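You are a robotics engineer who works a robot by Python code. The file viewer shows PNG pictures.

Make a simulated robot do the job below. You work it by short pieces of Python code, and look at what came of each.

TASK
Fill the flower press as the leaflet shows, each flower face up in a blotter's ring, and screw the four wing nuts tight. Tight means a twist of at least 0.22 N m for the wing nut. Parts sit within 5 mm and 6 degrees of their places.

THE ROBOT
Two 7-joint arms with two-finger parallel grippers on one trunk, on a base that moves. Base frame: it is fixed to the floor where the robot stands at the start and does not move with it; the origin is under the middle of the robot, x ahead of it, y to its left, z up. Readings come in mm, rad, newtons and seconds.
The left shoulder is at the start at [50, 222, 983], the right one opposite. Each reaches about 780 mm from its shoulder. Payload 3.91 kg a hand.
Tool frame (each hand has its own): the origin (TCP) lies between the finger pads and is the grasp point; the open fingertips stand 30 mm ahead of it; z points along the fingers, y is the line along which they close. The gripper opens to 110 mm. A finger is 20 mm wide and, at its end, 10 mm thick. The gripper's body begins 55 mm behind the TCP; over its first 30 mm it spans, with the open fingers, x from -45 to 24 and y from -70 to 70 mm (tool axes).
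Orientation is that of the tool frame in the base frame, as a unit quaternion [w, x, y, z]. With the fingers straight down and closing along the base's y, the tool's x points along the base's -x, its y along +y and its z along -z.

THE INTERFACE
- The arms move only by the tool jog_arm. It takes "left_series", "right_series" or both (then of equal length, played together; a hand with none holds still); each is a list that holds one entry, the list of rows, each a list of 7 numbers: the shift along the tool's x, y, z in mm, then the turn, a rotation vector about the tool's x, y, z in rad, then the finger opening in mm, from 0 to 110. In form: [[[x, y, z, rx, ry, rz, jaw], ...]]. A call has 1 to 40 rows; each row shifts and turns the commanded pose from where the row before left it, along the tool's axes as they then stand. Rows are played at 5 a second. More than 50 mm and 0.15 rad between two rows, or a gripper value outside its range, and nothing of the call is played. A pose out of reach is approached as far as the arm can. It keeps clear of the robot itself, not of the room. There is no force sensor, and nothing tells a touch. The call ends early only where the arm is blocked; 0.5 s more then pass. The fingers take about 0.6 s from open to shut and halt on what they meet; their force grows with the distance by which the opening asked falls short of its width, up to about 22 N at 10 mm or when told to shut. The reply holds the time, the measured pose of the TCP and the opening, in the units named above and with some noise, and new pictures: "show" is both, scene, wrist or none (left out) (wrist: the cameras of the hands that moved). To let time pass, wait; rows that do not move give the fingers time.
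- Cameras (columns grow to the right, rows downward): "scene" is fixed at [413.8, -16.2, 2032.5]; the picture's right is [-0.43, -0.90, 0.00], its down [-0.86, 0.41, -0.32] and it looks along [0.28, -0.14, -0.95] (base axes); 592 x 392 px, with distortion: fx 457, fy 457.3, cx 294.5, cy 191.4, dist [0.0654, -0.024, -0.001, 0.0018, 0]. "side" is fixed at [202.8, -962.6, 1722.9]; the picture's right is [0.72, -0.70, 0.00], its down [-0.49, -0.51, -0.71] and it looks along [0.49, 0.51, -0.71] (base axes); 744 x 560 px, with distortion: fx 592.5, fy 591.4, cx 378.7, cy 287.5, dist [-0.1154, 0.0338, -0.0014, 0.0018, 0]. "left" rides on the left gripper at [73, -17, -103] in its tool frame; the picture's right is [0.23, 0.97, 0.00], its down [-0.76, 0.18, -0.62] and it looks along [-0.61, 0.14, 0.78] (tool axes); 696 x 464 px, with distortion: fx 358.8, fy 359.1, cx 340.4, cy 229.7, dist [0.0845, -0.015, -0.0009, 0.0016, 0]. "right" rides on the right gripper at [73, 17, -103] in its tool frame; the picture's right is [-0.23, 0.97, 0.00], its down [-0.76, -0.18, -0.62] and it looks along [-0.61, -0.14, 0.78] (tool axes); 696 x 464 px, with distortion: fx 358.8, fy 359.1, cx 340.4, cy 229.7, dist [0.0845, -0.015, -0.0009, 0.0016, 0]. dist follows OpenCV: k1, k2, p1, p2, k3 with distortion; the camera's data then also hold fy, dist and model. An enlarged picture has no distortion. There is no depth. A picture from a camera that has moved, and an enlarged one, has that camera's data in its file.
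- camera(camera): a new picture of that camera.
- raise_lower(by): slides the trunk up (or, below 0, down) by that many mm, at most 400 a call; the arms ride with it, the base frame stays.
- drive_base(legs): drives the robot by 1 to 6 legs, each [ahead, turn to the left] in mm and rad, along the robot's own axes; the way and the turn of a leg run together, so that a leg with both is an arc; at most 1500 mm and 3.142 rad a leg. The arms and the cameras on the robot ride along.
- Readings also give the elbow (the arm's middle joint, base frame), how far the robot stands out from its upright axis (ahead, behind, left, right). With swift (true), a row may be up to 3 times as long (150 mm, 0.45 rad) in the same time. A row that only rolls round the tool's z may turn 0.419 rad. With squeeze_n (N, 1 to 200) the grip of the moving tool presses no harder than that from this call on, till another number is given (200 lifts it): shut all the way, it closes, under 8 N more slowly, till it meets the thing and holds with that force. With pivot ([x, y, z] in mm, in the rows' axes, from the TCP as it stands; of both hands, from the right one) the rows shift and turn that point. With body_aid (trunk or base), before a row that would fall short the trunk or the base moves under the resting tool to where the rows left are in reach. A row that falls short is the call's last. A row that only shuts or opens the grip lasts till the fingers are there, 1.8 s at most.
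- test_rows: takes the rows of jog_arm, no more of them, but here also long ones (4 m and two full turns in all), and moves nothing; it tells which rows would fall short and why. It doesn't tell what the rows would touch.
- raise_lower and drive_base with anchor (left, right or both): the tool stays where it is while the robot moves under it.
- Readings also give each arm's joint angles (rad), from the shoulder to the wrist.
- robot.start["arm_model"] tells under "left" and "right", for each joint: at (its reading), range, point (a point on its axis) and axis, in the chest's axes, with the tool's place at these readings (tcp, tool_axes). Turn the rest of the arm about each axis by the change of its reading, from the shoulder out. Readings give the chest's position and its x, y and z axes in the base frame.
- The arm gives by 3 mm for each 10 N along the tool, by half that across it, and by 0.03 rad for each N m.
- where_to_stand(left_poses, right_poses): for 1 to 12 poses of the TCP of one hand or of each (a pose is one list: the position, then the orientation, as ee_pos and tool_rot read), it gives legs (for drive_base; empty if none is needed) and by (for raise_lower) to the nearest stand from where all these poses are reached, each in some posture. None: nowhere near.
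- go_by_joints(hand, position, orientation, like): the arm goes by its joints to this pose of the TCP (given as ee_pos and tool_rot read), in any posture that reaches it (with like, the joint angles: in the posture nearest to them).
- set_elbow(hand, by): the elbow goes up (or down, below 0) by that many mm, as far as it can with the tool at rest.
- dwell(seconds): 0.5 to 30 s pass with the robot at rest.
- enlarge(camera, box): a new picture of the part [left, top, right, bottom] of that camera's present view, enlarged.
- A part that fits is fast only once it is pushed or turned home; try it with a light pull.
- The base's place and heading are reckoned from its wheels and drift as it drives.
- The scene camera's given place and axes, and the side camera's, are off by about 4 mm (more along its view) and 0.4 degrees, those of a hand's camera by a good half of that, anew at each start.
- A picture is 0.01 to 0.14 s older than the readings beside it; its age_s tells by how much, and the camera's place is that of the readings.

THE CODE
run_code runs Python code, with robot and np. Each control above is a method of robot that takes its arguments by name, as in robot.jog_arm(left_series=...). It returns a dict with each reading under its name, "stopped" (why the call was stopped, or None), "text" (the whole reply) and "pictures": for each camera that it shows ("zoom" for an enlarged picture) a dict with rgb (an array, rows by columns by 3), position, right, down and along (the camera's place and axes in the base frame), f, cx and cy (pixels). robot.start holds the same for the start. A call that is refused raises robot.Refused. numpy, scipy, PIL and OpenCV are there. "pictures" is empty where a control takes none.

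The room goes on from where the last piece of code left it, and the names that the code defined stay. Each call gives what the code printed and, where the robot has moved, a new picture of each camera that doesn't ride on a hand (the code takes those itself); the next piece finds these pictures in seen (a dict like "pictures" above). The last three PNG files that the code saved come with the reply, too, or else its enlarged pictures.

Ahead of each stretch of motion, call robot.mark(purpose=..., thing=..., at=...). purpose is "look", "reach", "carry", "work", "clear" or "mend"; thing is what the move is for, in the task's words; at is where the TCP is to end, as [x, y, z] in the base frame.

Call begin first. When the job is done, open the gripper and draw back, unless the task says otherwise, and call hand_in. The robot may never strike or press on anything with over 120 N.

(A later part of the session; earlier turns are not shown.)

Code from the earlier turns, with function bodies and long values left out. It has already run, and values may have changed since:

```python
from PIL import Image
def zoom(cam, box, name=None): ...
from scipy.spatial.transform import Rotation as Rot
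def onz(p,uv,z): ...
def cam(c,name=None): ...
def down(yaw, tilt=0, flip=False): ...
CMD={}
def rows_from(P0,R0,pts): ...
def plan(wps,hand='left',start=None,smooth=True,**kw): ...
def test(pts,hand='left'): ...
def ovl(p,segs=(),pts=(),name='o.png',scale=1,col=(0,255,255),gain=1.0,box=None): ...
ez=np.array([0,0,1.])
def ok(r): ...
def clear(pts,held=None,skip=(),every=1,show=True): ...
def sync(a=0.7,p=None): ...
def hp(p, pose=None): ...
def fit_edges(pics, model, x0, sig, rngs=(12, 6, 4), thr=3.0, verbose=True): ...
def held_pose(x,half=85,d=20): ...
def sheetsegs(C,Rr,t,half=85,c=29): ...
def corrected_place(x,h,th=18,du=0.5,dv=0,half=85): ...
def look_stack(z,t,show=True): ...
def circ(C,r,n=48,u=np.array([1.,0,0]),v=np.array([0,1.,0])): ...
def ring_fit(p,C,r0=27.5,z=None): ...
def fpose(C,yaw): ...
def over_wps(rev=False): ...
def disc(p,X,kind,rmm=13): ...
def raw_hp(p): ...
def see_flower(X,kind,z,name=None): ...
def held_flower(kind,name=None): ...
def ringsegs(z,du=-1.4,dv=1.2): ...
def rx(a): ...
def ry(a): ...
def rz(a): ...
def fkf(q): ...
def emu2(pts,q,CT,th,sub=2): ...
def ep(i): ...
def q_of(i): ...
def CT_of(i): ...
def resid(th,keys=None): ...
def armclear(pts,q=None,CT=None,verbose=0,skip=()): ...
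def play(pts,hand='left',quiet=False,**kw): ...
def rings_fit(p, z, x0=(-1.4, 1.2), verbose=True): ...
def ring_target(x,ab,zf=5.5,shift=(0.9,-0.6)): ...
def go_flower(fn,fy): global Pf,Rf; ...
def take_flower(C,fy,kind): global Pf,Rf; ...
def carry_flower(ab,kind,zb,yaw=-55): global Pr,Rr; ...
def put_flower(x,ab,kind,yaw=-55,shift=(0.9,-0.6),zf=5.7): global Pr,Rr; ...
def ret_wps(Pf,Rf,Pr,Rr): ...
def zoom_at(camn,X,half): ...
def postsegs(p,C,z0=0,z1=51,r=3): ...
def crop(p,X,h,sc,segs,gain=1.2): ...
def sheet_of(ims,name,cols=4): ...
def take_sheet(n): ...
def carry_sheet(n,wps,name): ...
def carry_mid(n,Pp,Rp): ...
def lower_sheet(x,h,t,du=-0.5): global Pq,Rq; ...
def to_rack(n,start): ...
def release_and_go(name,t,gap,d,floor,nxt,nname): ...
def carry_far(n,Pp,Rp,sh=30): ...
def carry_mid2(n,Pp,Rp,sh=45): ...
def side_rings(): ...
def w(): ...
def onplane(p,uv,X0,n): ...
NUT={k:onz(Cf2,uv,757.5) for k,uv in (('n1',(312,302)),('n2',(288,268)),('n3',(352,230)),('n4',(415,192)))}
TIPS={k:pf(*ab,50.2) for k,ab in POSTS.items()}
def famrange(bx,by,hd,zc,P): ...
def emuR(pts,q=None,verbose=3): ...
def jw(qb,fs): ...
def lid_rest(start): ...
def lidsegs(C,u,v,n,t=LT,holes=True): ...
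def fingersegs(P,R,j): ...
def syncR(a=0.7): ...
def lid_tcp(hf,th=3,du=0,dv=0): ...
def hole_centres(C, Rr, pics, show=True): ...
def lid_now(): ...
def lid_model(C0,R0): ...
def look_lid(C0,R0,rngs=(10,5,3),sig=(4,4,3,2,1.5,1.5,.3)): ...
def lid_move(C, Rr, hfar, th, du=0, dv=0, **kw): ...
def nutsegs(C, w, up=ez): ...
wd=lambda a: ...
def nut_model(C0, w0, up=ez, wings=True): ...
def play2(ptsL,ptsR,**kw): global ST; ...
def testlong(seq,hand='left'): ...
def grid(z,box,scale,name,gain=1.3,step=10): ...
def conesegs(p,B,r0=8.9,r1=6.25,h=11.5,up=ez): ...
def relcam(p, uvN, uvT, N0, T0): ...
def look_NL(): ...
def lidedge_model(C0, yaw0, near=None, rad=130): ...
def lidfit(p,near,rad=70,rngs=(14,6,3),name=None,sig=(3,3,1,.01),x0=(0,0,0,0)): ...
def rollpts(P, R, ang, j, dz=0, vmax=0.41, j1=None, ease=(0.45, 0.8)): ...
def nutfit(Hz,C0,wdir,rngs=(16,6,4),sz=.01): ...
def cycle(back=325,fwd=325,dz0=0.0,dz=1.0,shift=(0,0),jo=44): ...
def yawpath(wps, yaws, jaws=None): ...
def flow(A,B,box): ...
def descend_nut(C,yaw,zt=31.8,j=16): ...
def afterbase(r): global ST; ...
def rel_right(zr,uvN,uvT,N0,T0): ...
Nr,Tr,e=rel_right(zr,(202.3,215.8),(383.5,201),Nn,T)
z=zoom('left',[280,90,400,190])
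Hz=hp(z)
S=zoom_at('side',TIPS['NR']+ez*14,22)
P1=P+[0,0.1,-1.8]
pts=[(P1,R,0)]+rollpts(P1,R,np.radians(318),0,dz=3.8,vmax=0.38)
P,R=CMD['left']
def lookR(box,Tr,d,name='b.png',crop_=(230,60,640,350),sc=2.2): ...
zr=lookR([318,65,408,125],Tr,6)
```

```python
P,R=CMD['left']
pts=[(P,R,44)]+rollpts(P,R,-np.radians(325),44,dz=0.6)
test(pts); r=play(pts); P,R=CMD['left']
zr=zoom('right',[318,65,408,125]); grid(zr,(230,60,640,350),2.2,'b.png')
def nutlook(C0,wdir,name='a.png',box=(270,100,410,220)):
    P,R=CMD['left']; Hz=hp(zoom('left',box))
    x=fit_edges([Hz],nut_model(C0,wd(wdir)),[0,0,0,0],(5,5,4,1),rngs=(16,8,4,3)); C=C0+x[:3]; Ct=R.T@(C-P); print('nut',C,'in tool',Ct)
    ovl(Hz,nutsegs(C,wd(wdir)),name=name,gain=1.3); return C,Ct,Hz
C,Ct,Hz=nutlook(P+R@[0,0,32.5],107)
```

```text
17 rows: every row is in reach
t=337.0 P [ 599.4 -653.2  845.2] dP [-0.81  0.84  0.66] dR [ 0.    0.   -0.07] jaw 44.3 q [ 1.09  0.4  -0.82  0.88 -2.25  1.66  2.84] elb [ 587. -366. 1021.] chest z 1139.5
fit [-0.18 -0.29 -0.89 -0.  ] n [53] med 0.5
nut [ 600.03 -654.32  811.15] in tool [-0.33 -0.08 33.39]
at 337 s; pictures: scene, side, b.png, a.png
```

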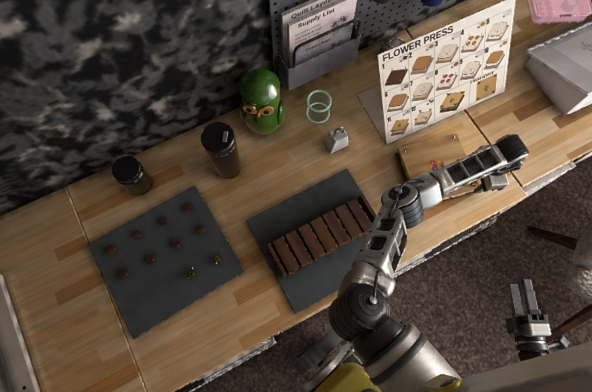

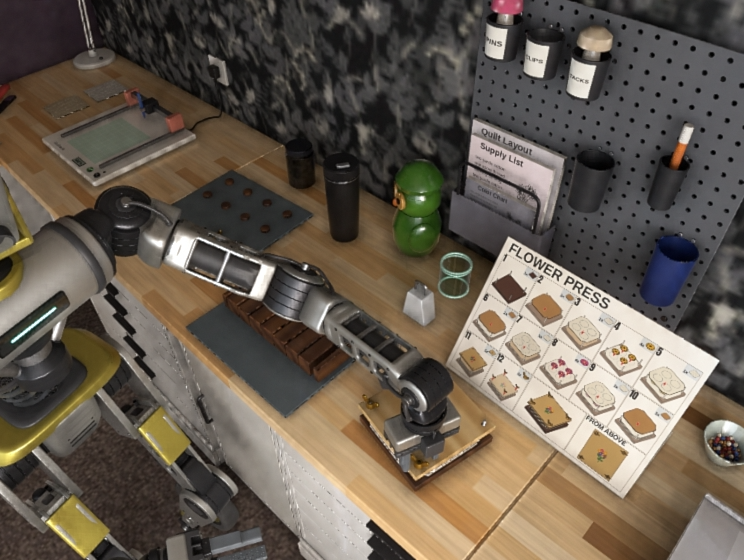

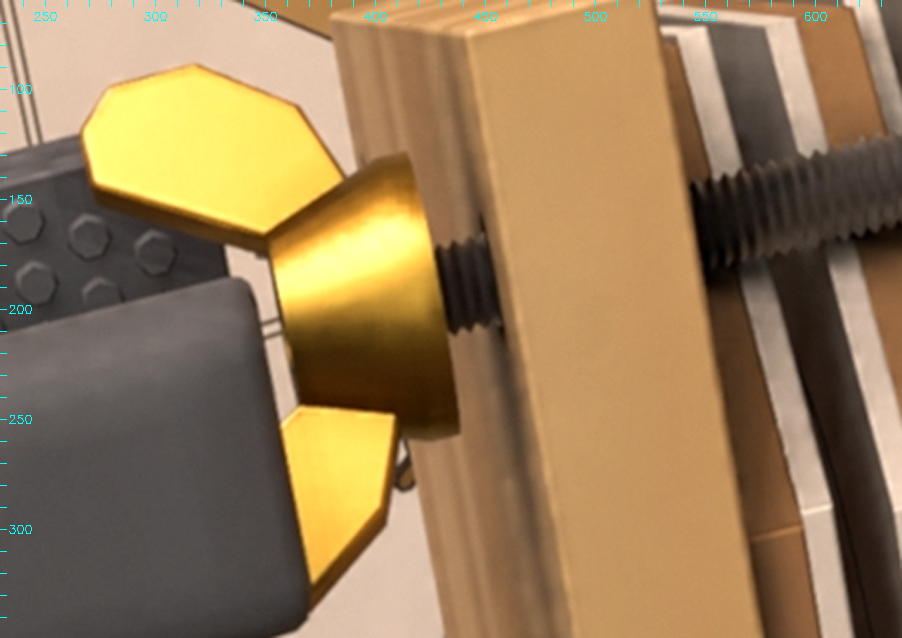

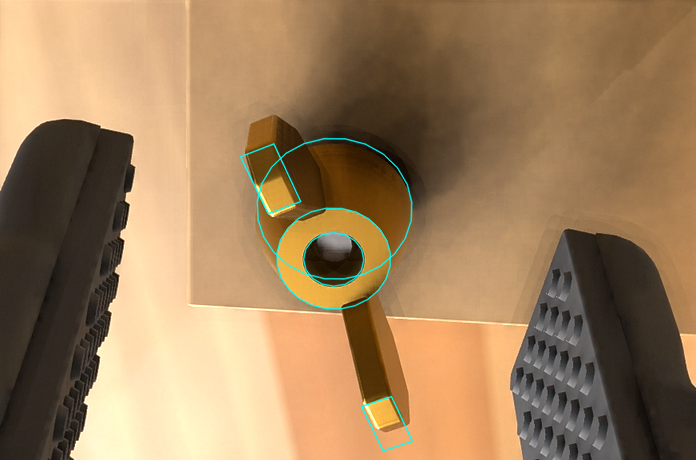

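```python
P,R=CMD['left']; P1=P+R@[Ct[0]+0.1,Ct[1]+0.1,1.6]
pts=[(P1,R,36),(P1,R,0)]+rollpts(P1,R,np.radians(325),0,dz=1.4)
r=play(pts)
zr=zoom('right',[318,65,408,125]); grid(zr,(230,60,640,350),2.2,'b.png')
```

```text
t=341.1 P [ 599.5 -653.   844.1] dP [-0.65  1.26  2.56] dR [ 0.    0.   -0.17] jaw 2.6 q [ 1.28  0.48 -1.33  0.86 -1.83  1.48 -2.75] elb [ 608. -369. 1066.] chest z 1139.7
at 341 s; pictures: scene, side, b.png
```

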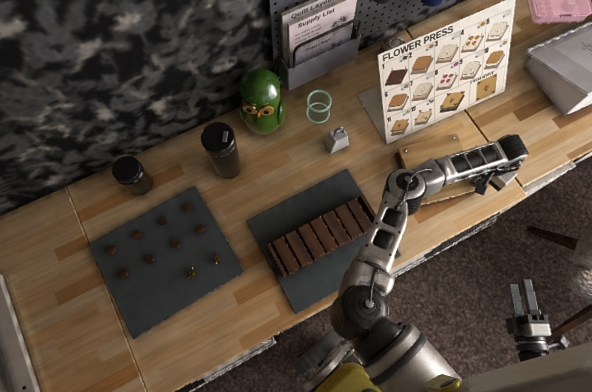

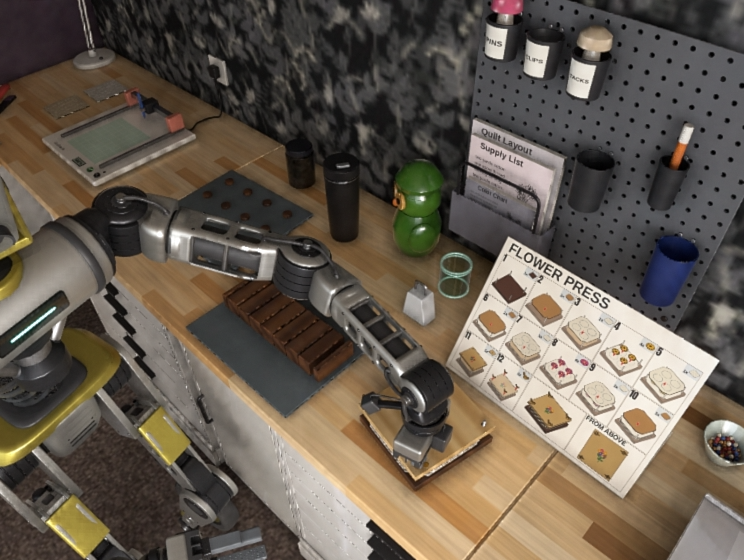

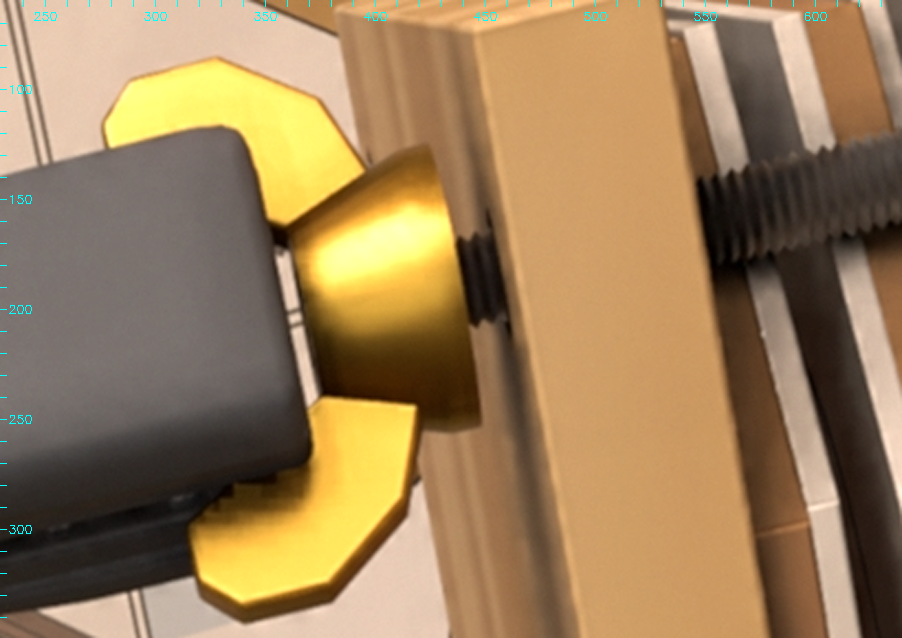

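```python
pts=cycle(dz0=-1.4,dz=1.3); r=play(pts)
zr=zoom('right',[318,65,408,125]); grid(zr,(230,60,640,350),2.2,'b.png')
```

```text
t=349.1 P [ 599.6 -653.4  843.8] dP [-0.55  0.86  2.16] dR [-0.18  0.14 -0.17] jaw 2.6 q [ 1.28  0.49 -1.33  0.87 -1.83  1.48 -2.75] elb [ 608. -366. 1062.] chest z 1139.3
at 349 s; pictures: scene, side, b.png
```

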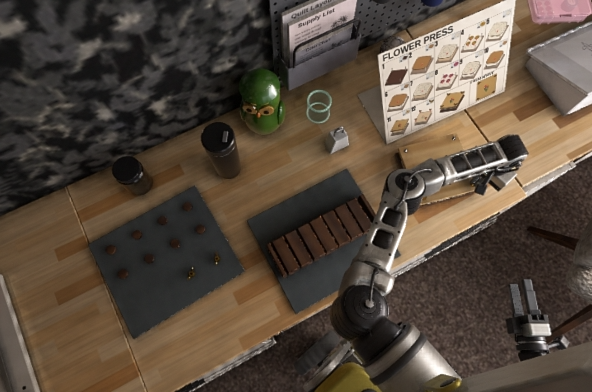

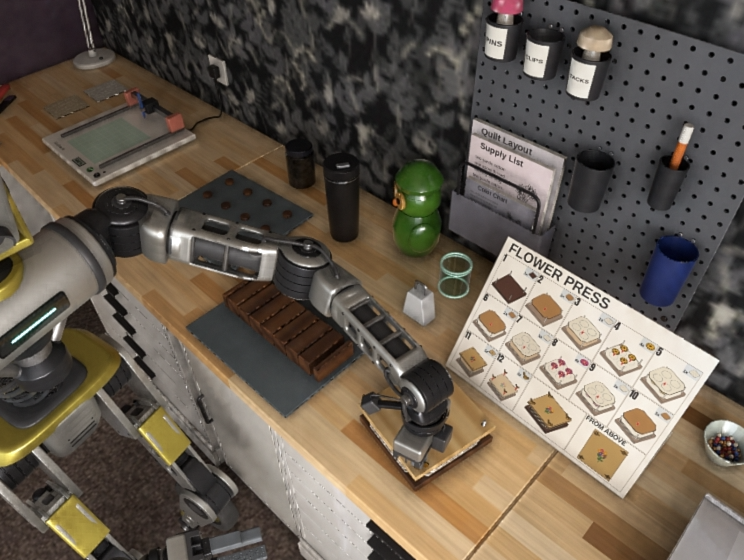

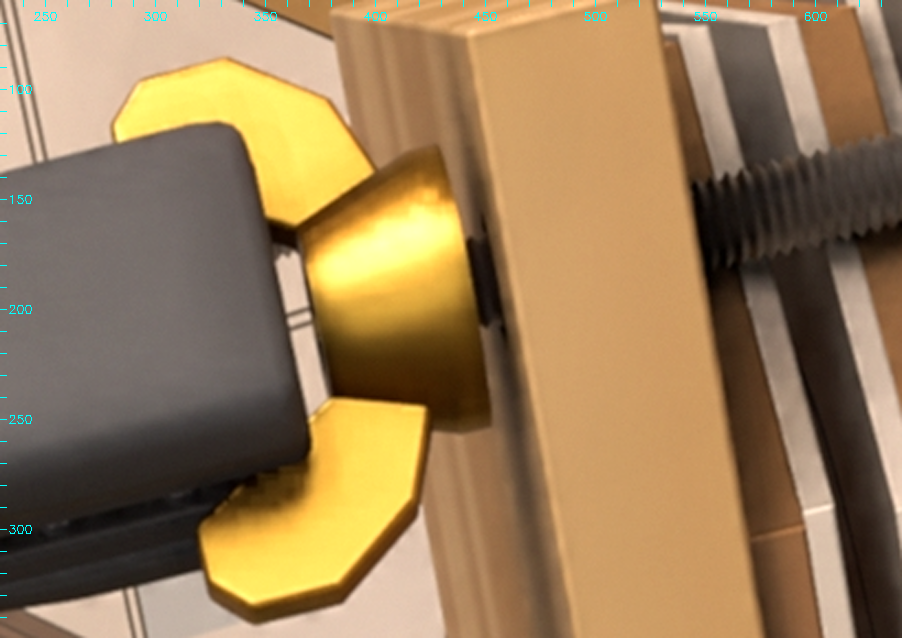

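```python
pts=cycle(dz0=0.5,dz=1.2); r=play(pts)
zr=zoom('right',[318,65,408,125]); grid(zr,(230,60,640,350),2.2,'b.png')
# frame shift after the base turn
print('NR now',C,'was',TIPS['NR'])
Bn=np.array([195.,-155.5,0]); P,R=CMD['left']; y0=np.degrees(np.arctan2(R[1,0],R[0,0]))-360; print(y0)
Ph=np.array([*NUT['n3'][:2],814.])+[-0.4,0.6,0]; yn=136.8-180
wps=yawpath([P+[0,0,22],[618,-590,885],[690,-220,890],[710,70,868],Ph+[0,-8,20],Ph],[y0,y0+25,y0+105,yn-14,yn-2,yn],[26,26,24,24,24,24])
pts=[(P,R,26)]+plan(wps,start=(P,R,26),v=46,w=0.145,acc=14); r=test(pts); clear(pts)
testlong(pts+[(Ph-[0,0,26],pts[-1][1],20)])
```

```text
t=357.5 P [ 598.8 -652.8  840.7] dP [-1.35  1.46  0.76] dR [ 0.2   0.28 -0.49] jaw 2.6 q [ 1.27  0.48 -1.34  0.86 -1.82  1.48 -2.76] elb [ 605. -368. 1064.] chest z 1140.2
NR now [ 600.03 -654.32  811.15] was [ 599.77 -656.07  808.4 ]
-253.0
30 rows: every row is in reach
{('hand', 'table'): (44.3, 30)}
every row is in reach
at 358 s; pictures: scene, side, b.png
```

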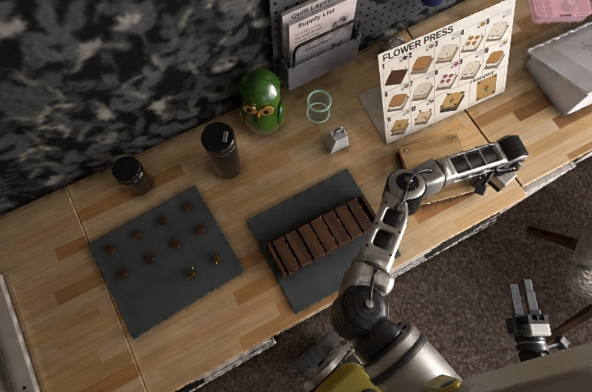

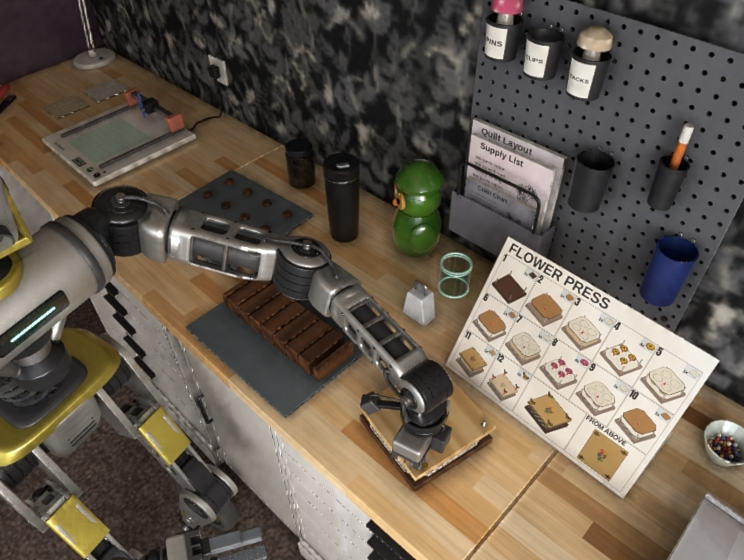

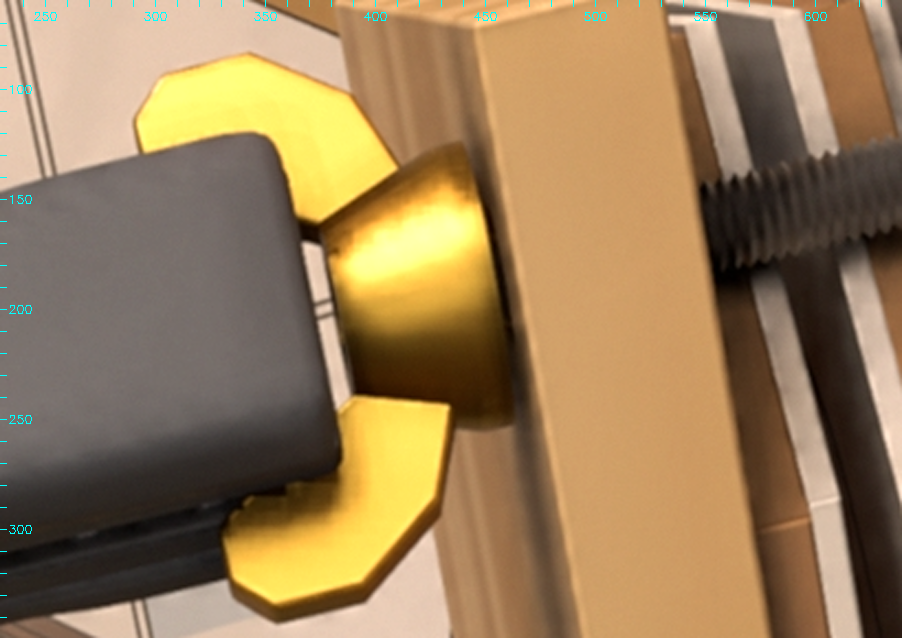

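```python
robot.mark(purpose='reach',thing='wing nut',at=[float(Ph[0]),float(Ph[1]),789.0])
r=play(pts)
p=cam('left'); sync(0.7,p); P,R=CMD['left']
z=zoom('left',[270,80,410,200]); Hz=hp(z)
ovl(Hz,nutsegs(NUT['n3'],wd(136.8))+fingersegs(P,R,24),name='a.png',gain=1.6)
zr=zoom('right',[330,55,480,245]); Image.fromarray(np.clip(zr['rgb']*1.3,0,255).astype(np.uint8)).save('b.png')
```

```text
t=364.2 P [713.6 166.2 815.2] dP [ 1.51 -0.7   1.2 ] dR [-0.08 -0.21 -0.34] jaw 24.8 q [ 1.04  2.47 -2.42  1.54 -0.67  0.56 -1.11] elb [ 559.  100. 1241.] chest z 1138.4
sync [ 1.27 -0.34  0.83] [-0.1  -0.26 -0.26]
at 364 s; pictures: scene, side, a.png, b.png
```

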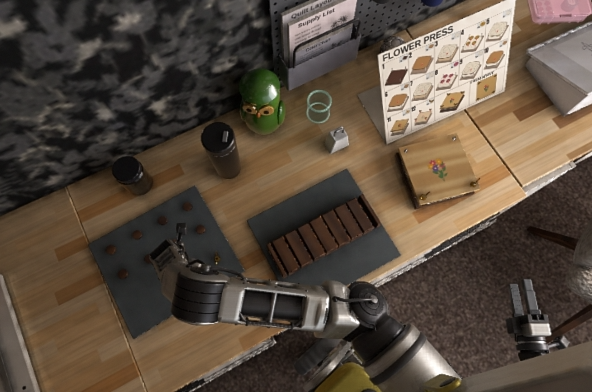

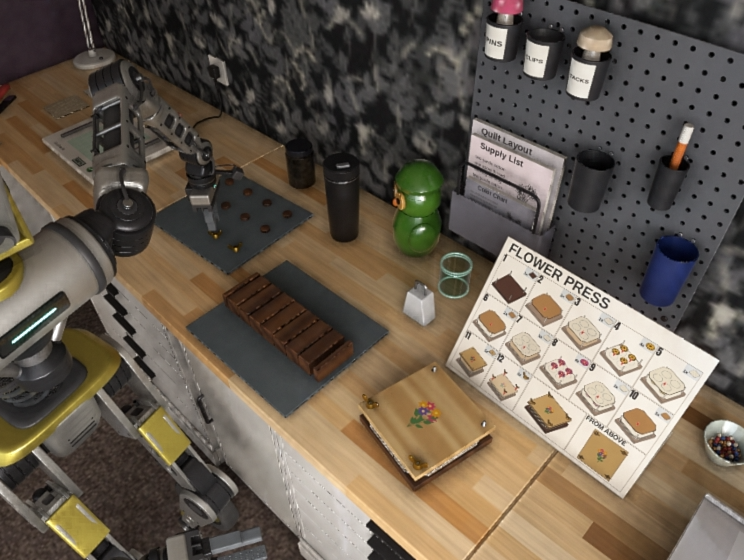

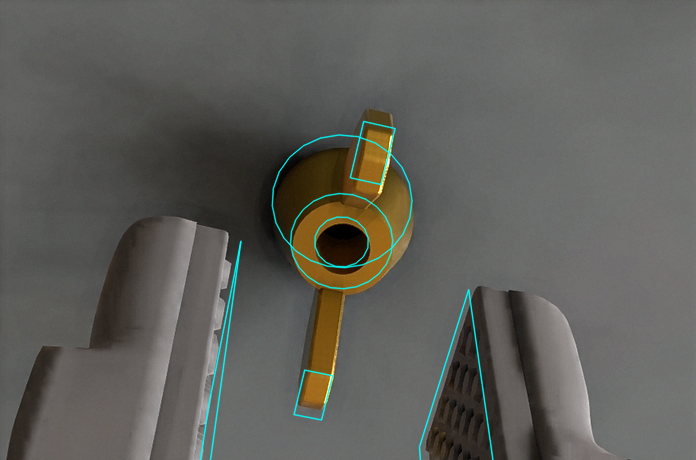

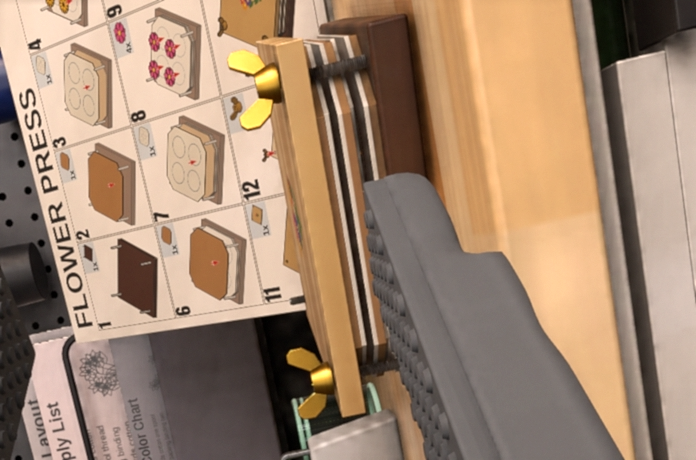

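```python
C0_=onz(Hz,(342,248),757.5); x=fit_edges([Hz],nut_model(C0_,wd(136.8)),[0,0,0,0],(5,5,4,1),rngs=(6,4,3)); C=C0_+x[:3]; print(C,R.T@(C-P))
Cf=C; Ct=descend_nut(Cf,-43.8,zt=32.2)
```

```text
fit [-0.57  0.29 -1.08  0.  ] n [53] med 0.49
[711.16 166.91 756.42] [-1.68  1.14 58.15]
t=365.4 P [709.8 168.3 789.3] dP [-1.07  1.25  0.68] dR [0.23 0.28 0.37] jaw 15.4 q [ 1.11  2.43 -2.49  1.5  -0.68  0.53 -1.1 ] elb [ 565.  101. 1221.] chest z 1138.4
fit [ 7.04 -4.98 15.7   0.  ] n [21] med 0.92
[718.2  161.94 772.12] [ 8.82 -1.38 16.5 ]
at 365 s; pictures: scene, side, a.png
```

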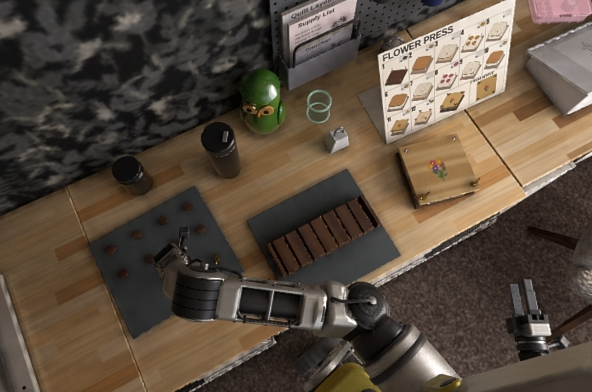

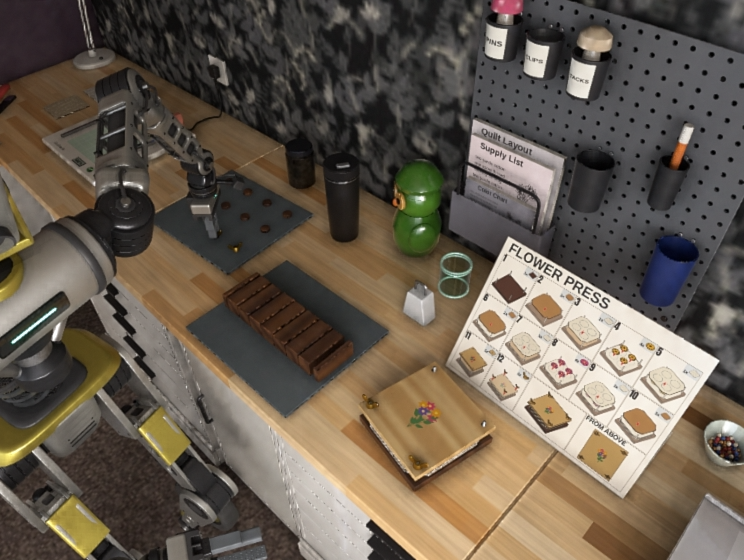

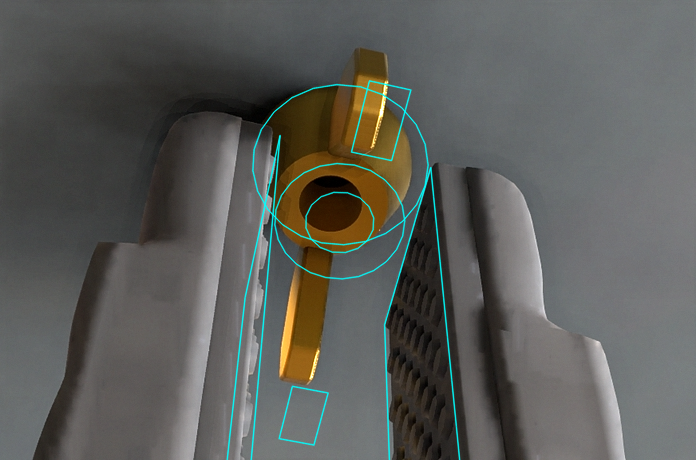

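```python
P,R=CMD['left']; Hz=hp(zoom('left',[270,110,410,230]))
C0_=onz(Hz,(330.5,203),P[2]-32.3); x=fit_edges([Hz],nut_model(C0_,wd(136.2)),[0,0,0,0],(5,5,4,1),rngs=(5,4,3)); C=C0_+x[:3]; Ct=R.T@(C-P); print(C,Ct)
ovl(Hz,nutsegs(C,wd(136.2)),name='a.png',gain=1.6,box=(230,30,460,400),scale=2)
```

```text
fit [0.11 0.01 0.27 0.  ] n [54] med 0.54
[713.36 166.14 756.59] [ 2.43 -1.06 32.03]
at 365 s; pictures: a.png
```

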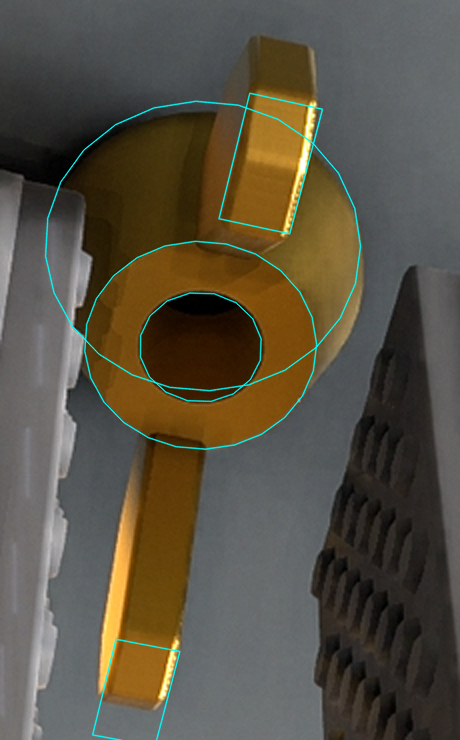

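```python
P,R=CMD['left']; P1=P+R@[1.9,-0.7,0.2]
r=play([(P1,R,14),(P1,R,0)])
z=zoom('left',[270,110,410,230]); Hz=hp(z); P,R=CMD['left']
grid(z,(230,30,480,300),3,'b.png',gain=1.6)
S=zoom_at('side',Cf+ez*8,25); Image.fromarray(np.clip(S['rgb']*1.6,0,255).astype(np.uint8)).save('c.png')
```

```text
t=366.1 P [710.8 167.3 789.2] dP [-1.93  1.06  0.78] dR [0.23 0.28 0.37] jaw 2.4 q [ 1.11  2.42 -2.49  1.5  -0.67  0.53 -1.1 ] elb [ 567.  102. 1218.] chest z 1138.3
at 366 s; pictures: scene, side, b.png, c.png
```

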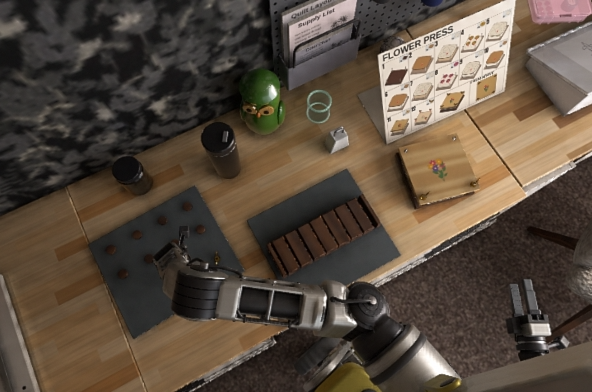

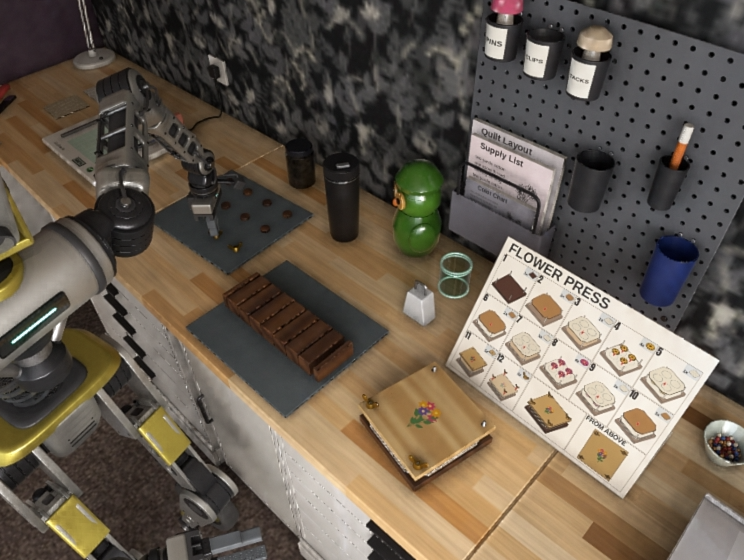

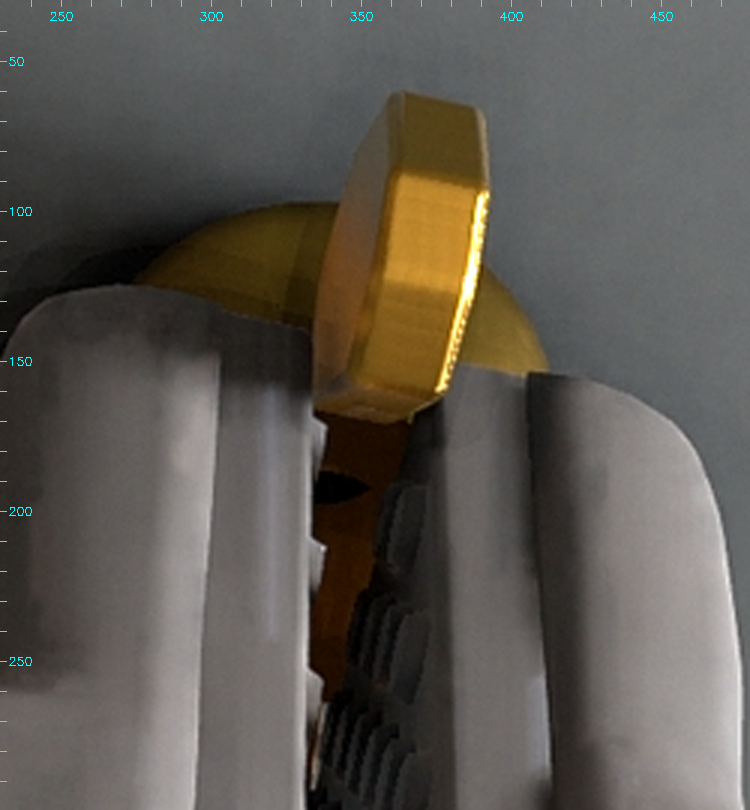

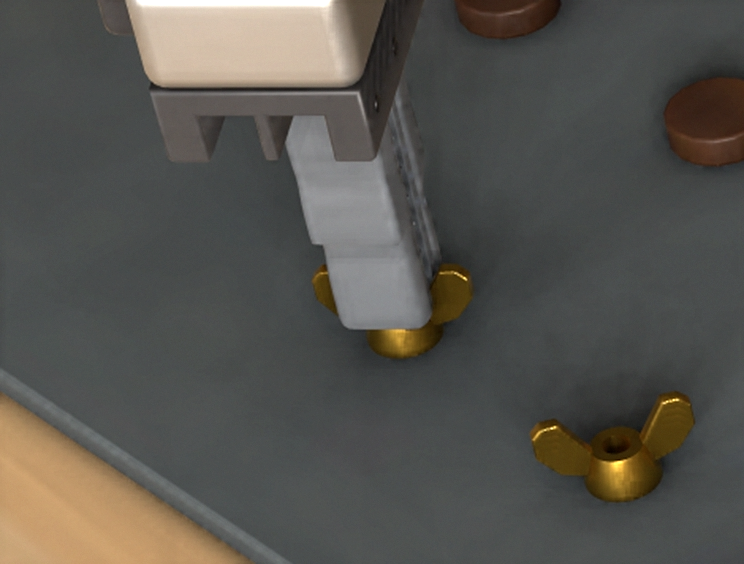

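```python
NIH=np.array([1.0,-0.2,31.9]); P,R=CMD['left']
for k in('FL','FR'):
    clear([(np.array([*TIPS[k][:2],836.]),down(a,0,True),44) for a in range(0,360,10)])
    b=clear([(np.array([*TIPS[k][:2],836.]),down(a,0,True),44) for a in range(0,360,10)],show=False); print(k,b[('hand','leaflet')],b[('hand','bell')])
for yw in(90,98):
    Ph=np.array([*TIPS['FL'][:2],878.])+[0.3,1.8,0]-down(yw,0,True)@[NIH[0],NIH[1],0]
    wps=yawpath([P+[0,0,25],[715,90,868],[735,-180,885],Ph+[-6,70,4],Ph],[-43.8,-33,28,yw-10,yw])
    pts=plan(wps,v=46,w=0.145,acc=13); r=test(pts); clear(pts)
    P2=Ph-[0,0,34]
    testlong(pts+[(P2,pts[-1][1],0),(P2,down(yw+8,0,True),0)])
    testlong(pts+[(P2,pts[-1][1],0)]+[(P2,down(yw-a,0,True),0) for a in np.linspace(0,330,5)[1:]])
```

```text
{}
FL (55.6, 34) (99.6, 4)
{}
FR (74.9, 35) (214.6, 5)
21 rows: every row is in reach
{('hand', 'table'): (31.4, 1)}
left hand would fall short: row 22 (row 22: joint 1, 2 at its end (1 is at the shoulder); short by 27.0 mm and 0.0 rad; another posture of the arm reaches the last pose; with body_aid the robot looks for a place from which the rows are in reach)
left hand would fall short: row 22, 23, 24, 25, 26 (row 22: joint 1, 2 at its end (1 is at the shoulder); short by 27.0 mm and 0.0 rad; another posture of the arm reaches the last pose; with body_aid the robot looks for a place from which the rows are in reach)
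22 rows: every row is in reach
{('hand', 'table'): (31.3, 1)}
left hand would fall short: row 23 (row 23: joint 1, 2 at its end (1 is at the shoulder); short by 27.0 mm and 0.0 rad; another posture of the arm reaches the last pose; with body_aid the robot looks for a place from which the rows are in reach)
left hand would fall short: row 23, 24, 25, 26, 27 (row 23: joint 1, 2 at its end (1 is at the shoulder); short by 27.0 mm and 0.0 rad; another posture of the arm reaches the last pose; with body_aid the robot looks for a place from which the rows are in reach)
at 366 s; pictures: scene, side
```

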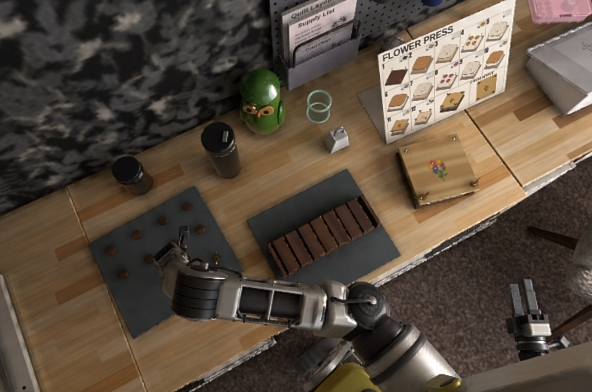

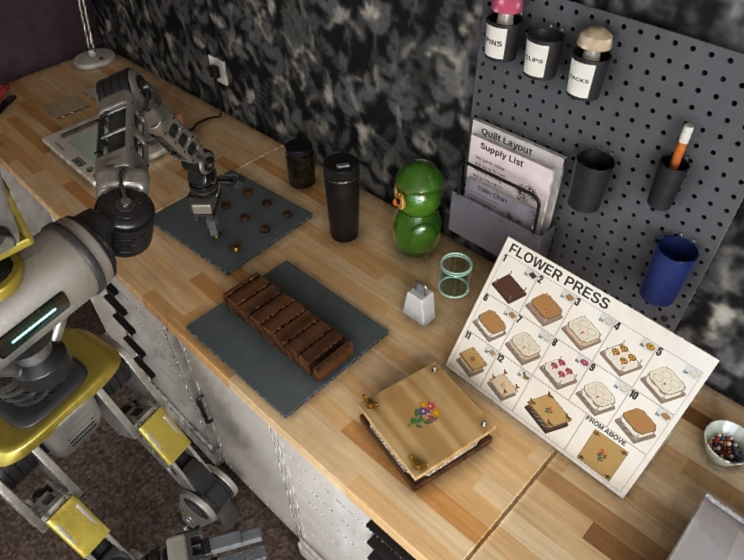

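```python
def tq(seq,hand='left'):
    r=robot.test_rows(**{hand+'_series':[rows_from(*CMD[hand],seq)]}); return r['text'][:150]
yw=92; Ph=np.array([*TIPS['FL'][:2],878.])+[0.3,1.8,0]-down(yw,0,True)@[NIH[0],NIH[1],0]; P2=Ph-[0,0,40]
for xm in(660,700,735,770,800):
    for zm in(850,885,915):
        wps=yawpath([P+[0,0,25],[(712+xm)/2-5,70,min(zm,868)],[xm,-200,zm],Ph+[(xm-771)*.15,70,4],Ph],[-43.8,-33,28,yw-10,yw])
        pts=plan(wps,v=46,w=0.145,acc=13)
        print(xm,zm,len(pts),tq(pts+[(P2,pts[-1][1],0)]+[(P2,down(yw-a,0,True),0) for a in np.linspace(0,320,4)[1:]]))
```

```text
660 850 22 left hand would fall short: row 23, 24, 25, 26 (row 23: joint 1, 2 at its end (1 is at the shoulder); short by 31.0 mm and 0.0 rad; another posture of
660 885 22 left hand would fall short: row 23, 24, 25, 26 (row 23: joint 1, 2 at its end (1 is at the shoulder); short by 31.0 mm and 0.0 rad; another posture of
660 915 22 left hand would fall short: row 23, 24, 25, 26 (row 23: joint 1, 2 at its end (1 is at the shoulder); short by 31.0 mm and 0.0 rad; another posture of
700 850 21 left hand would fall short: row 22, 23, 24, 25 (row 22: joint 1, 2 at its end (1 is at the shoulder); short by 32.0 mm and 0.0 rad; another posture of
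700 885 22 left hand would fall short: row 23, 24, 25, 26 (row 23: joint 1, 2 at its end (1 is at the shoulder); short by 31.0 mm and 0.0 rad; another posture of
700 915 22 left hand would fall short: row 23, 24, 25, 26 (row 23: joint 1, 2 at its end (1 is at the shoulder); short by 31.0 mm and 0.0 rad; another posture of
735 850 21 left hand would fall short: row 22, 23, 24, 25 (row 22: joint 1, 2 at its end (1 is at the shoulder); short by 32.0 mm and 0.0 rad; another posture of
735 885 22 left hand would fall short: row 23, 24, 25, 26 (row 23: joint 1, 2 at its end (1 is at the shoulder); short by 31.0 mm and 0.0 rad; another posture of
735 915 22 left hand would fall short: row 23, 24, 25, 26 (row 23: joint 1, 2 at its end (1 is at the shoulder); short by 31.0 mm and 0.0 rad; another posture of
770 850 21 left hand would fall short: row 22, 23, 24, 25 (row 22: joint 1, 2 at its end (1 is at the shoulder); short by 32.0 mm and 0.0 rad; another posture of
770 885 22 left hand would fall short: row 23, 24, 25, 26 (row 23: joint 1, 2 at its end (1 is at the shoulder); short by 31.0 mm and 0.0 rad; another posture of
770 915 22 left hand would fall short: row 23, 24, 25, 26 (row 23: joint 1, 2 at its end (1 is at the shoulder); short by 31.0 mm and 0.0 rad; another posture of
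800 850 22 left hand would fall short: row 23, 24, 25, 26 (row 23: joint 1, 2 at its end (1 is at the shoulder); short by 31.0 mm and 0.0 rad; another posture of
800 885 22 left hand would fall short: row 23, 24, 25, 26 (row 23: joint 1, 2 at its end (1 is at the shoulder); short by 31.0 mm and 0.0 rad; another posture of
800 915 22 left hand would fall short: row 23, 24, 25, 26 (row 23: joint 1, 2 at its end (1 is at the shoulder); short by 31.0 mm and 0.0 rad; another posture of
at 366 s; pictures: scene, side
```

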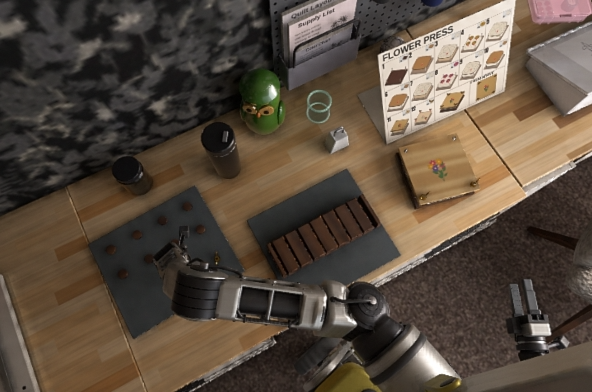

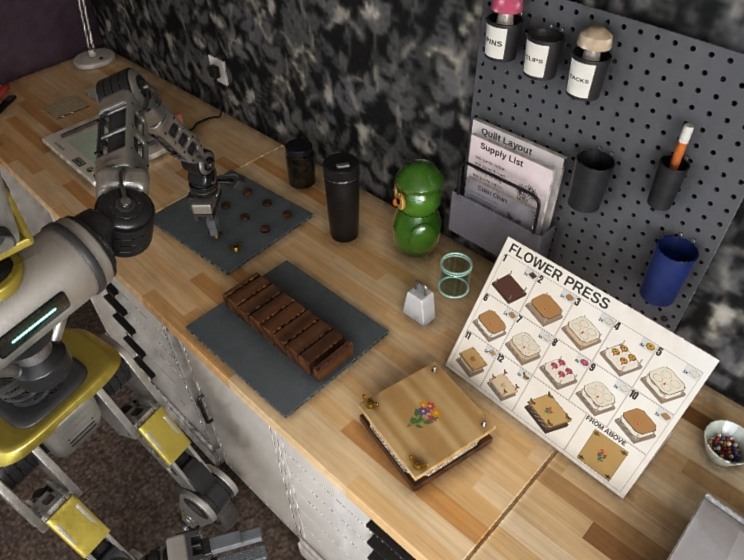

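```python
def trial(wp,yaws,tail=True,**kw):
    pts=plan(yawpath(wp,yaws),v=46,w=0.145,acc=13)
    Pe,Re,_=pts[-1]; P2=np.array([Pe[0],Pe[1],838.]); yw=yaws[-1]
    return pts,tq(pts+([(P2,Re,0)]+[(P2,down(yw-a,0,True),0) for a in np.linspace(0,320,4)[1:]] if tail else []))
L=P+[0,0,25]
print('lower end',trial([L,[715,90,868],[735,-180,885],Ph+[-6,70,4],Ph,Ph-[0,0,34]],[-43.8,-33,28,82,92,92])[1])
print('to NR',trial([L,[715,90,868],[700,-220,885],[618,-590,885],[600,-654,878]],[-43.8,-33,20,55,65])[1])
print('to NL',trial([L,[715,90,868],[700,-220,885],[635,-440,885],[625,-510,878]],[-43.8,-33,20,45,55])[1])
print('early roll',trial([L,[715,120,868],[725,0,880],[735,-180,885],Ph+[-6,70,4],Ph],[-43.8,10,90,120,98,92])[1])
print('early roll2',trial([L,[715,120,868],[725,50,880],[735,-100,885],Ph+[-6,70,4],Ph],[-43.8,40,140,150,100,92])[1])
print('via NL',trial([L,[715,90,868],[690,-220,885],[680,-500,885],Ph],[-43.8,-33,20,65,92])[1])
print('via mid',trial([L,[715,90,868],[690,-220,885],[720,-560,885],Ph],[-43.8,-33,20,75,92])[1])
print('low',trial([L,[715,90,830],[735,-180,835],[760,-420,850],Ph],[-43.8,-33,28,75,92])[1])
print('far',trial([L,[760,90,868],[850,-150,900],[800,-420,900],Ph],[-43.8,-33,28,75,92])[1])
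```

```text
lower end left hand would fall short: row 21, 22, 23, 24, 25, 26 (row 21: joint 1, 2 at its end (1 is at the shoulder); short by 12.0 mm and 0.0 rad; another po
to NR left hand would fall short: row 20, 21, 22, 23, 24, 25, 26 (row 20: joint 1, 2 at its end (1 is at the shoulder); short by 34.0 mm and 0.087 rad; anot
to NL every row is in reach
early roll left hand would fall short: row 33, 34, 35, 36 (row 33: joint 1, 2 at its end (1 is at the shoulder); short by 36.0 mm and 0.0 rad; another posture of
Traceback (most recent call last):
  File "code149", line 10, in <module>
    print('early roll2',trial([L,[715,120,868],[725,50,880],[735,-100,885],Ph+[-6,70,4],Ph],[-43.8,40,140,150,100,92])[1])
                        ~~~~~^^^^^^^^^^^^^^^^^^^^^^^^^^^^^^^^^^^^^^^^^^^^^^^^^^^^^^^^^^^^^^^^^^^^^^^^^^^^^^^^^^^^^^^^^
  File "code149", line 4, in trial
    return pts,tq(pts+([(P2,Re,0)]+[(P2,down(yw-a,0,True),0) for a in np.linspace(0,320,4)[1:]] if tail else []))
               ~~^^^^^^^^^^^^^^^^^^^^^^^^^^^^^^^^^^^^^^^^^^^^^^^^^^^^^^^^^^^^^^^^^^^^^^^^^^^^^^^^^^^^^^^^^^^^^^^^
  File "code148", line 2, in tq
    r=robot.test_rows(**{hand+'_series':[rows_from(*CMD[hand],seq)]}); return r['text'][:150]
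Refused: the rows must be a list of 1 to 40 entries
at 366 s; pictures: scene, side
```

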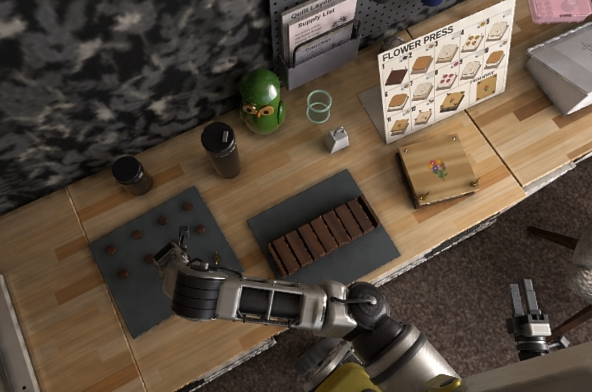

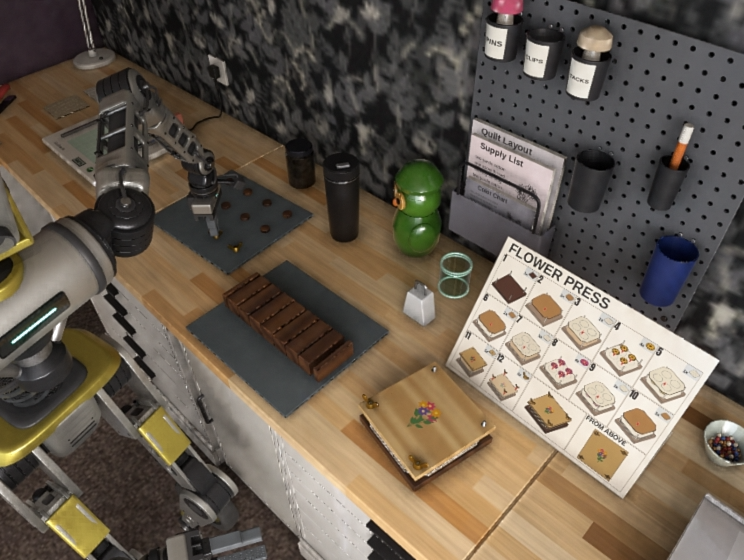

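```python
def leanR(az,t,yaw): return Rot.from_rotvec(np.cross(ez,wd(az))*np.radians(t)).as_matrix()@down(yaw,0,True)  # wrist leans toward az by t
def trial2(wps):
    pts=plan(wps,v=46,w=0.145,acc=13); Pe,Re,_=pts[-1]; P2=np.array([Pe[0],Pe[1],838.]); yw=np.degrees(np.arctan2(Re[1,0],Re[0,0]))
    if len(pts)>36: return pts,'long'
    return pts,tq(pts+[(P2,Re,0)]+[(P2,down(yw-a,0,True),0) for a in np.linspace(0,320,4)[1:]])[:75]
for az in(0,60,120,180,240,300):
    for t in(15,30):
        wps=[(L,R),(np.array([718,70,866.]),leanR(az,t*.6,-30)),(np.array([735,-150,880.]),leanR(az,t,20)),(Ph+[-6,70,4],leanR(az,t*.2,82)),(Ph,down(92,0,True))]
        pts,s=trial2(wps); print(az,t,len(pts),s)
for nm,wp,ys in(('via mid',[L,[715,90,868],[690,-220,885],[720,-560,885],Ph],[-43.8,-33,20,75,92]),('low',[L,[715,90,830],[735,-180,835],[760,-420,850],Ph],[-43.8,-33,28,75,92]),('far',[L,[760,90,868],[850,-150,900],[800,-420,900],Ph],[-43.8,-33,28,75,92]),('late roll',[L,[715,90,868],[735,-180,885],Ph+[-6,100,4],Ph],[-43.8,-60,-100,0,92])):
    pts,s=trial2(yawpath(wp,ys)); print(nm,len(pts),s)
```

```text
0 15 21 left hand would fall short: row 22, 23, 24, 25 (row 22: joint 1, 2 at its e
0 30 22 left hand would fall short: row 23, 24, 25, 26 (row 23: joint 1, 2 at its e
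60 15 21 left hand would fall short: row 22, 23, 24, 25 (row 22: joint 1, 2 at its e
60 30 22 left hand would fall short: row 23, 24, 25, 26 (row 23: joint 1, 2 at its e
120 15 21 left hand would fall short: row 22, 23, 24, 25 (row 22: joint 1, 2 at its e
120 30 22 left hand would fall short: row 23, 24, 25, 26 (row 23: joint 1, 2 at its e
180 15 21 left hand would fall short: row 13, 24, 25 (row 13: joint 2 at its end (1 i
180 30 22 left hand would fall short: row 25, 26 (row 25: joint 7 at its end (1 is at
240 15 21 left hand would fall short: row 22, 23, 24, 25 (row 22: joint 1, 2 at its e
240 30 22 left hand would fall short: row 23, 24, 25, 26 (row 23: joint 1, 2 at its e
300 15 21 left hand would fall short: row 22, 23, 24, 25 (row 22: joint 1, 2 at its e
300 30 22 left hand would fall short: row 23, 24, 25, 26 (row 23: joint 1, 2 at its e
via mid 23 left hand would fall short: row 24, 25, 26, 27 (row 24: joint 1, 2 at its e
low 21 left hand would fall short: row 22, 23, 24, 25 (row 22: joint 1, 2 at its e
far 22 left hand would fall short: row 23, 24, 25, 26 (row 23: joint 1, 2 at its e
late roll 35 left hand would fall short: row 36, 37, 38, 39 (row 36: joint 1, 2 at its e
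at 366 s; pictures: scene, side
```

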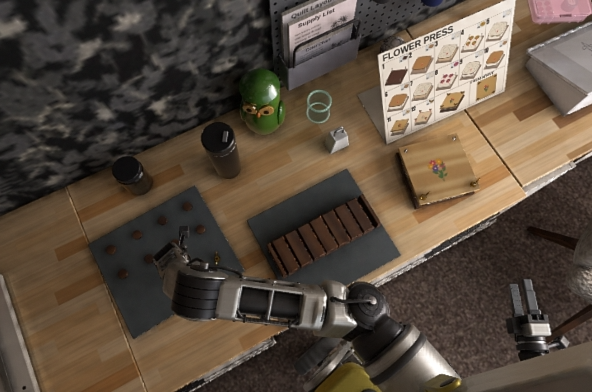

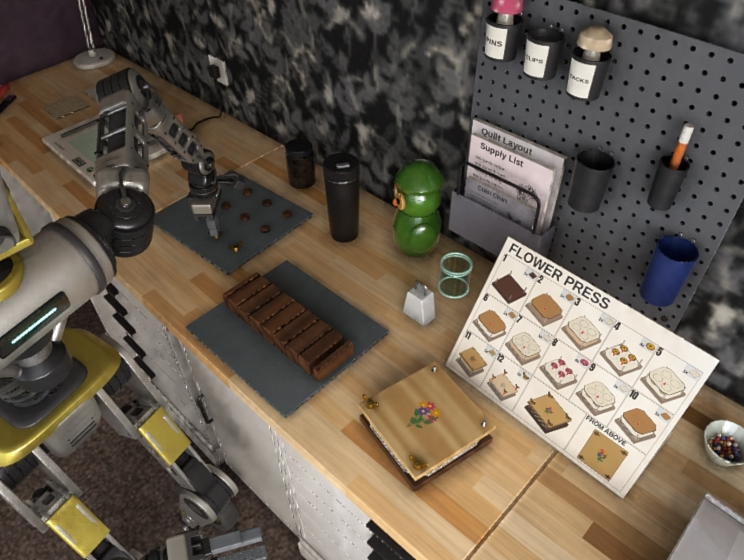

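```python
robot.mark(purpose='carry',thing='wing nut',at=[float(TIPS['FL'][0]),float(TIPS['FL'][1]),846.0])
P,R=CMD['left']
r=play(plan([(P+[0,-3,36],R)],v=20,acc=14))
r=robot.set_elbow(hand='left',by=-75); ST=r; print(r['stopped'],r['time_s'],r['left_ee_pos'],r['left_elbow'],r['left_joint angles'])
p=cam('left'); sync(0.7,p); P,R=CMD['left']
for yw in(92,100):
    Ph=np.array([*TIPS['FL'][:2],878.])+[0.3,1.8,0]-down(yw,0,True)@[NIH[0],NIH[1],0]
    wps=yawpath([[715,70,860],[735,-180,885],Ph+[-6,70,4],Ph],[-30,28,yw-10,yw])
    pts,s=trial2(wps); print(yw,len(pts),s,tq(pts+[(Ph-[0,0,36],down(yw+8,0,True),0)]))
```

```text
t=367.3 P [711.8 164.4 825.8] dP [-0.93  1.16  1.38] dR [0.23 0.28 0.37] jaw 2.4 q [ 0.99  2.48 -2.39  1.57 -0.66  0.57 -1.1 ] elb [ 560.   94. 1249.] chest z 1138.3
None 370.1 [712.9, 164.5, 824.8] [707.2, -69.7, 1186.5] [-0.239, 1.777, -2.225, 1.567, 1.309, 0.913, -2.377]
sync [0.35 0.2  0.7 ] [0.16 0.28 0.39]
92 20 left hand would fall short: row 21, 22, 23, 24 (row 21: joint 1, 2 at its e left hand would fall short: row 21 (row 21: joint 1, 2 at its end (1 is at the shoulder); short by 24.0 mm and 0.087 rad; another posture of the arm r
100 21 left hand would fall short: row 22, 23, 24, 25 (row 22: joint 1, 2 at its e left hand would fall short: row 22 (row 22: joint 1, 2 at its end (1 is at the shoulder); short by 25.0 mm and 0.087 rad; another posture of the arm r
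at 370 s; pictures: scene, side
```

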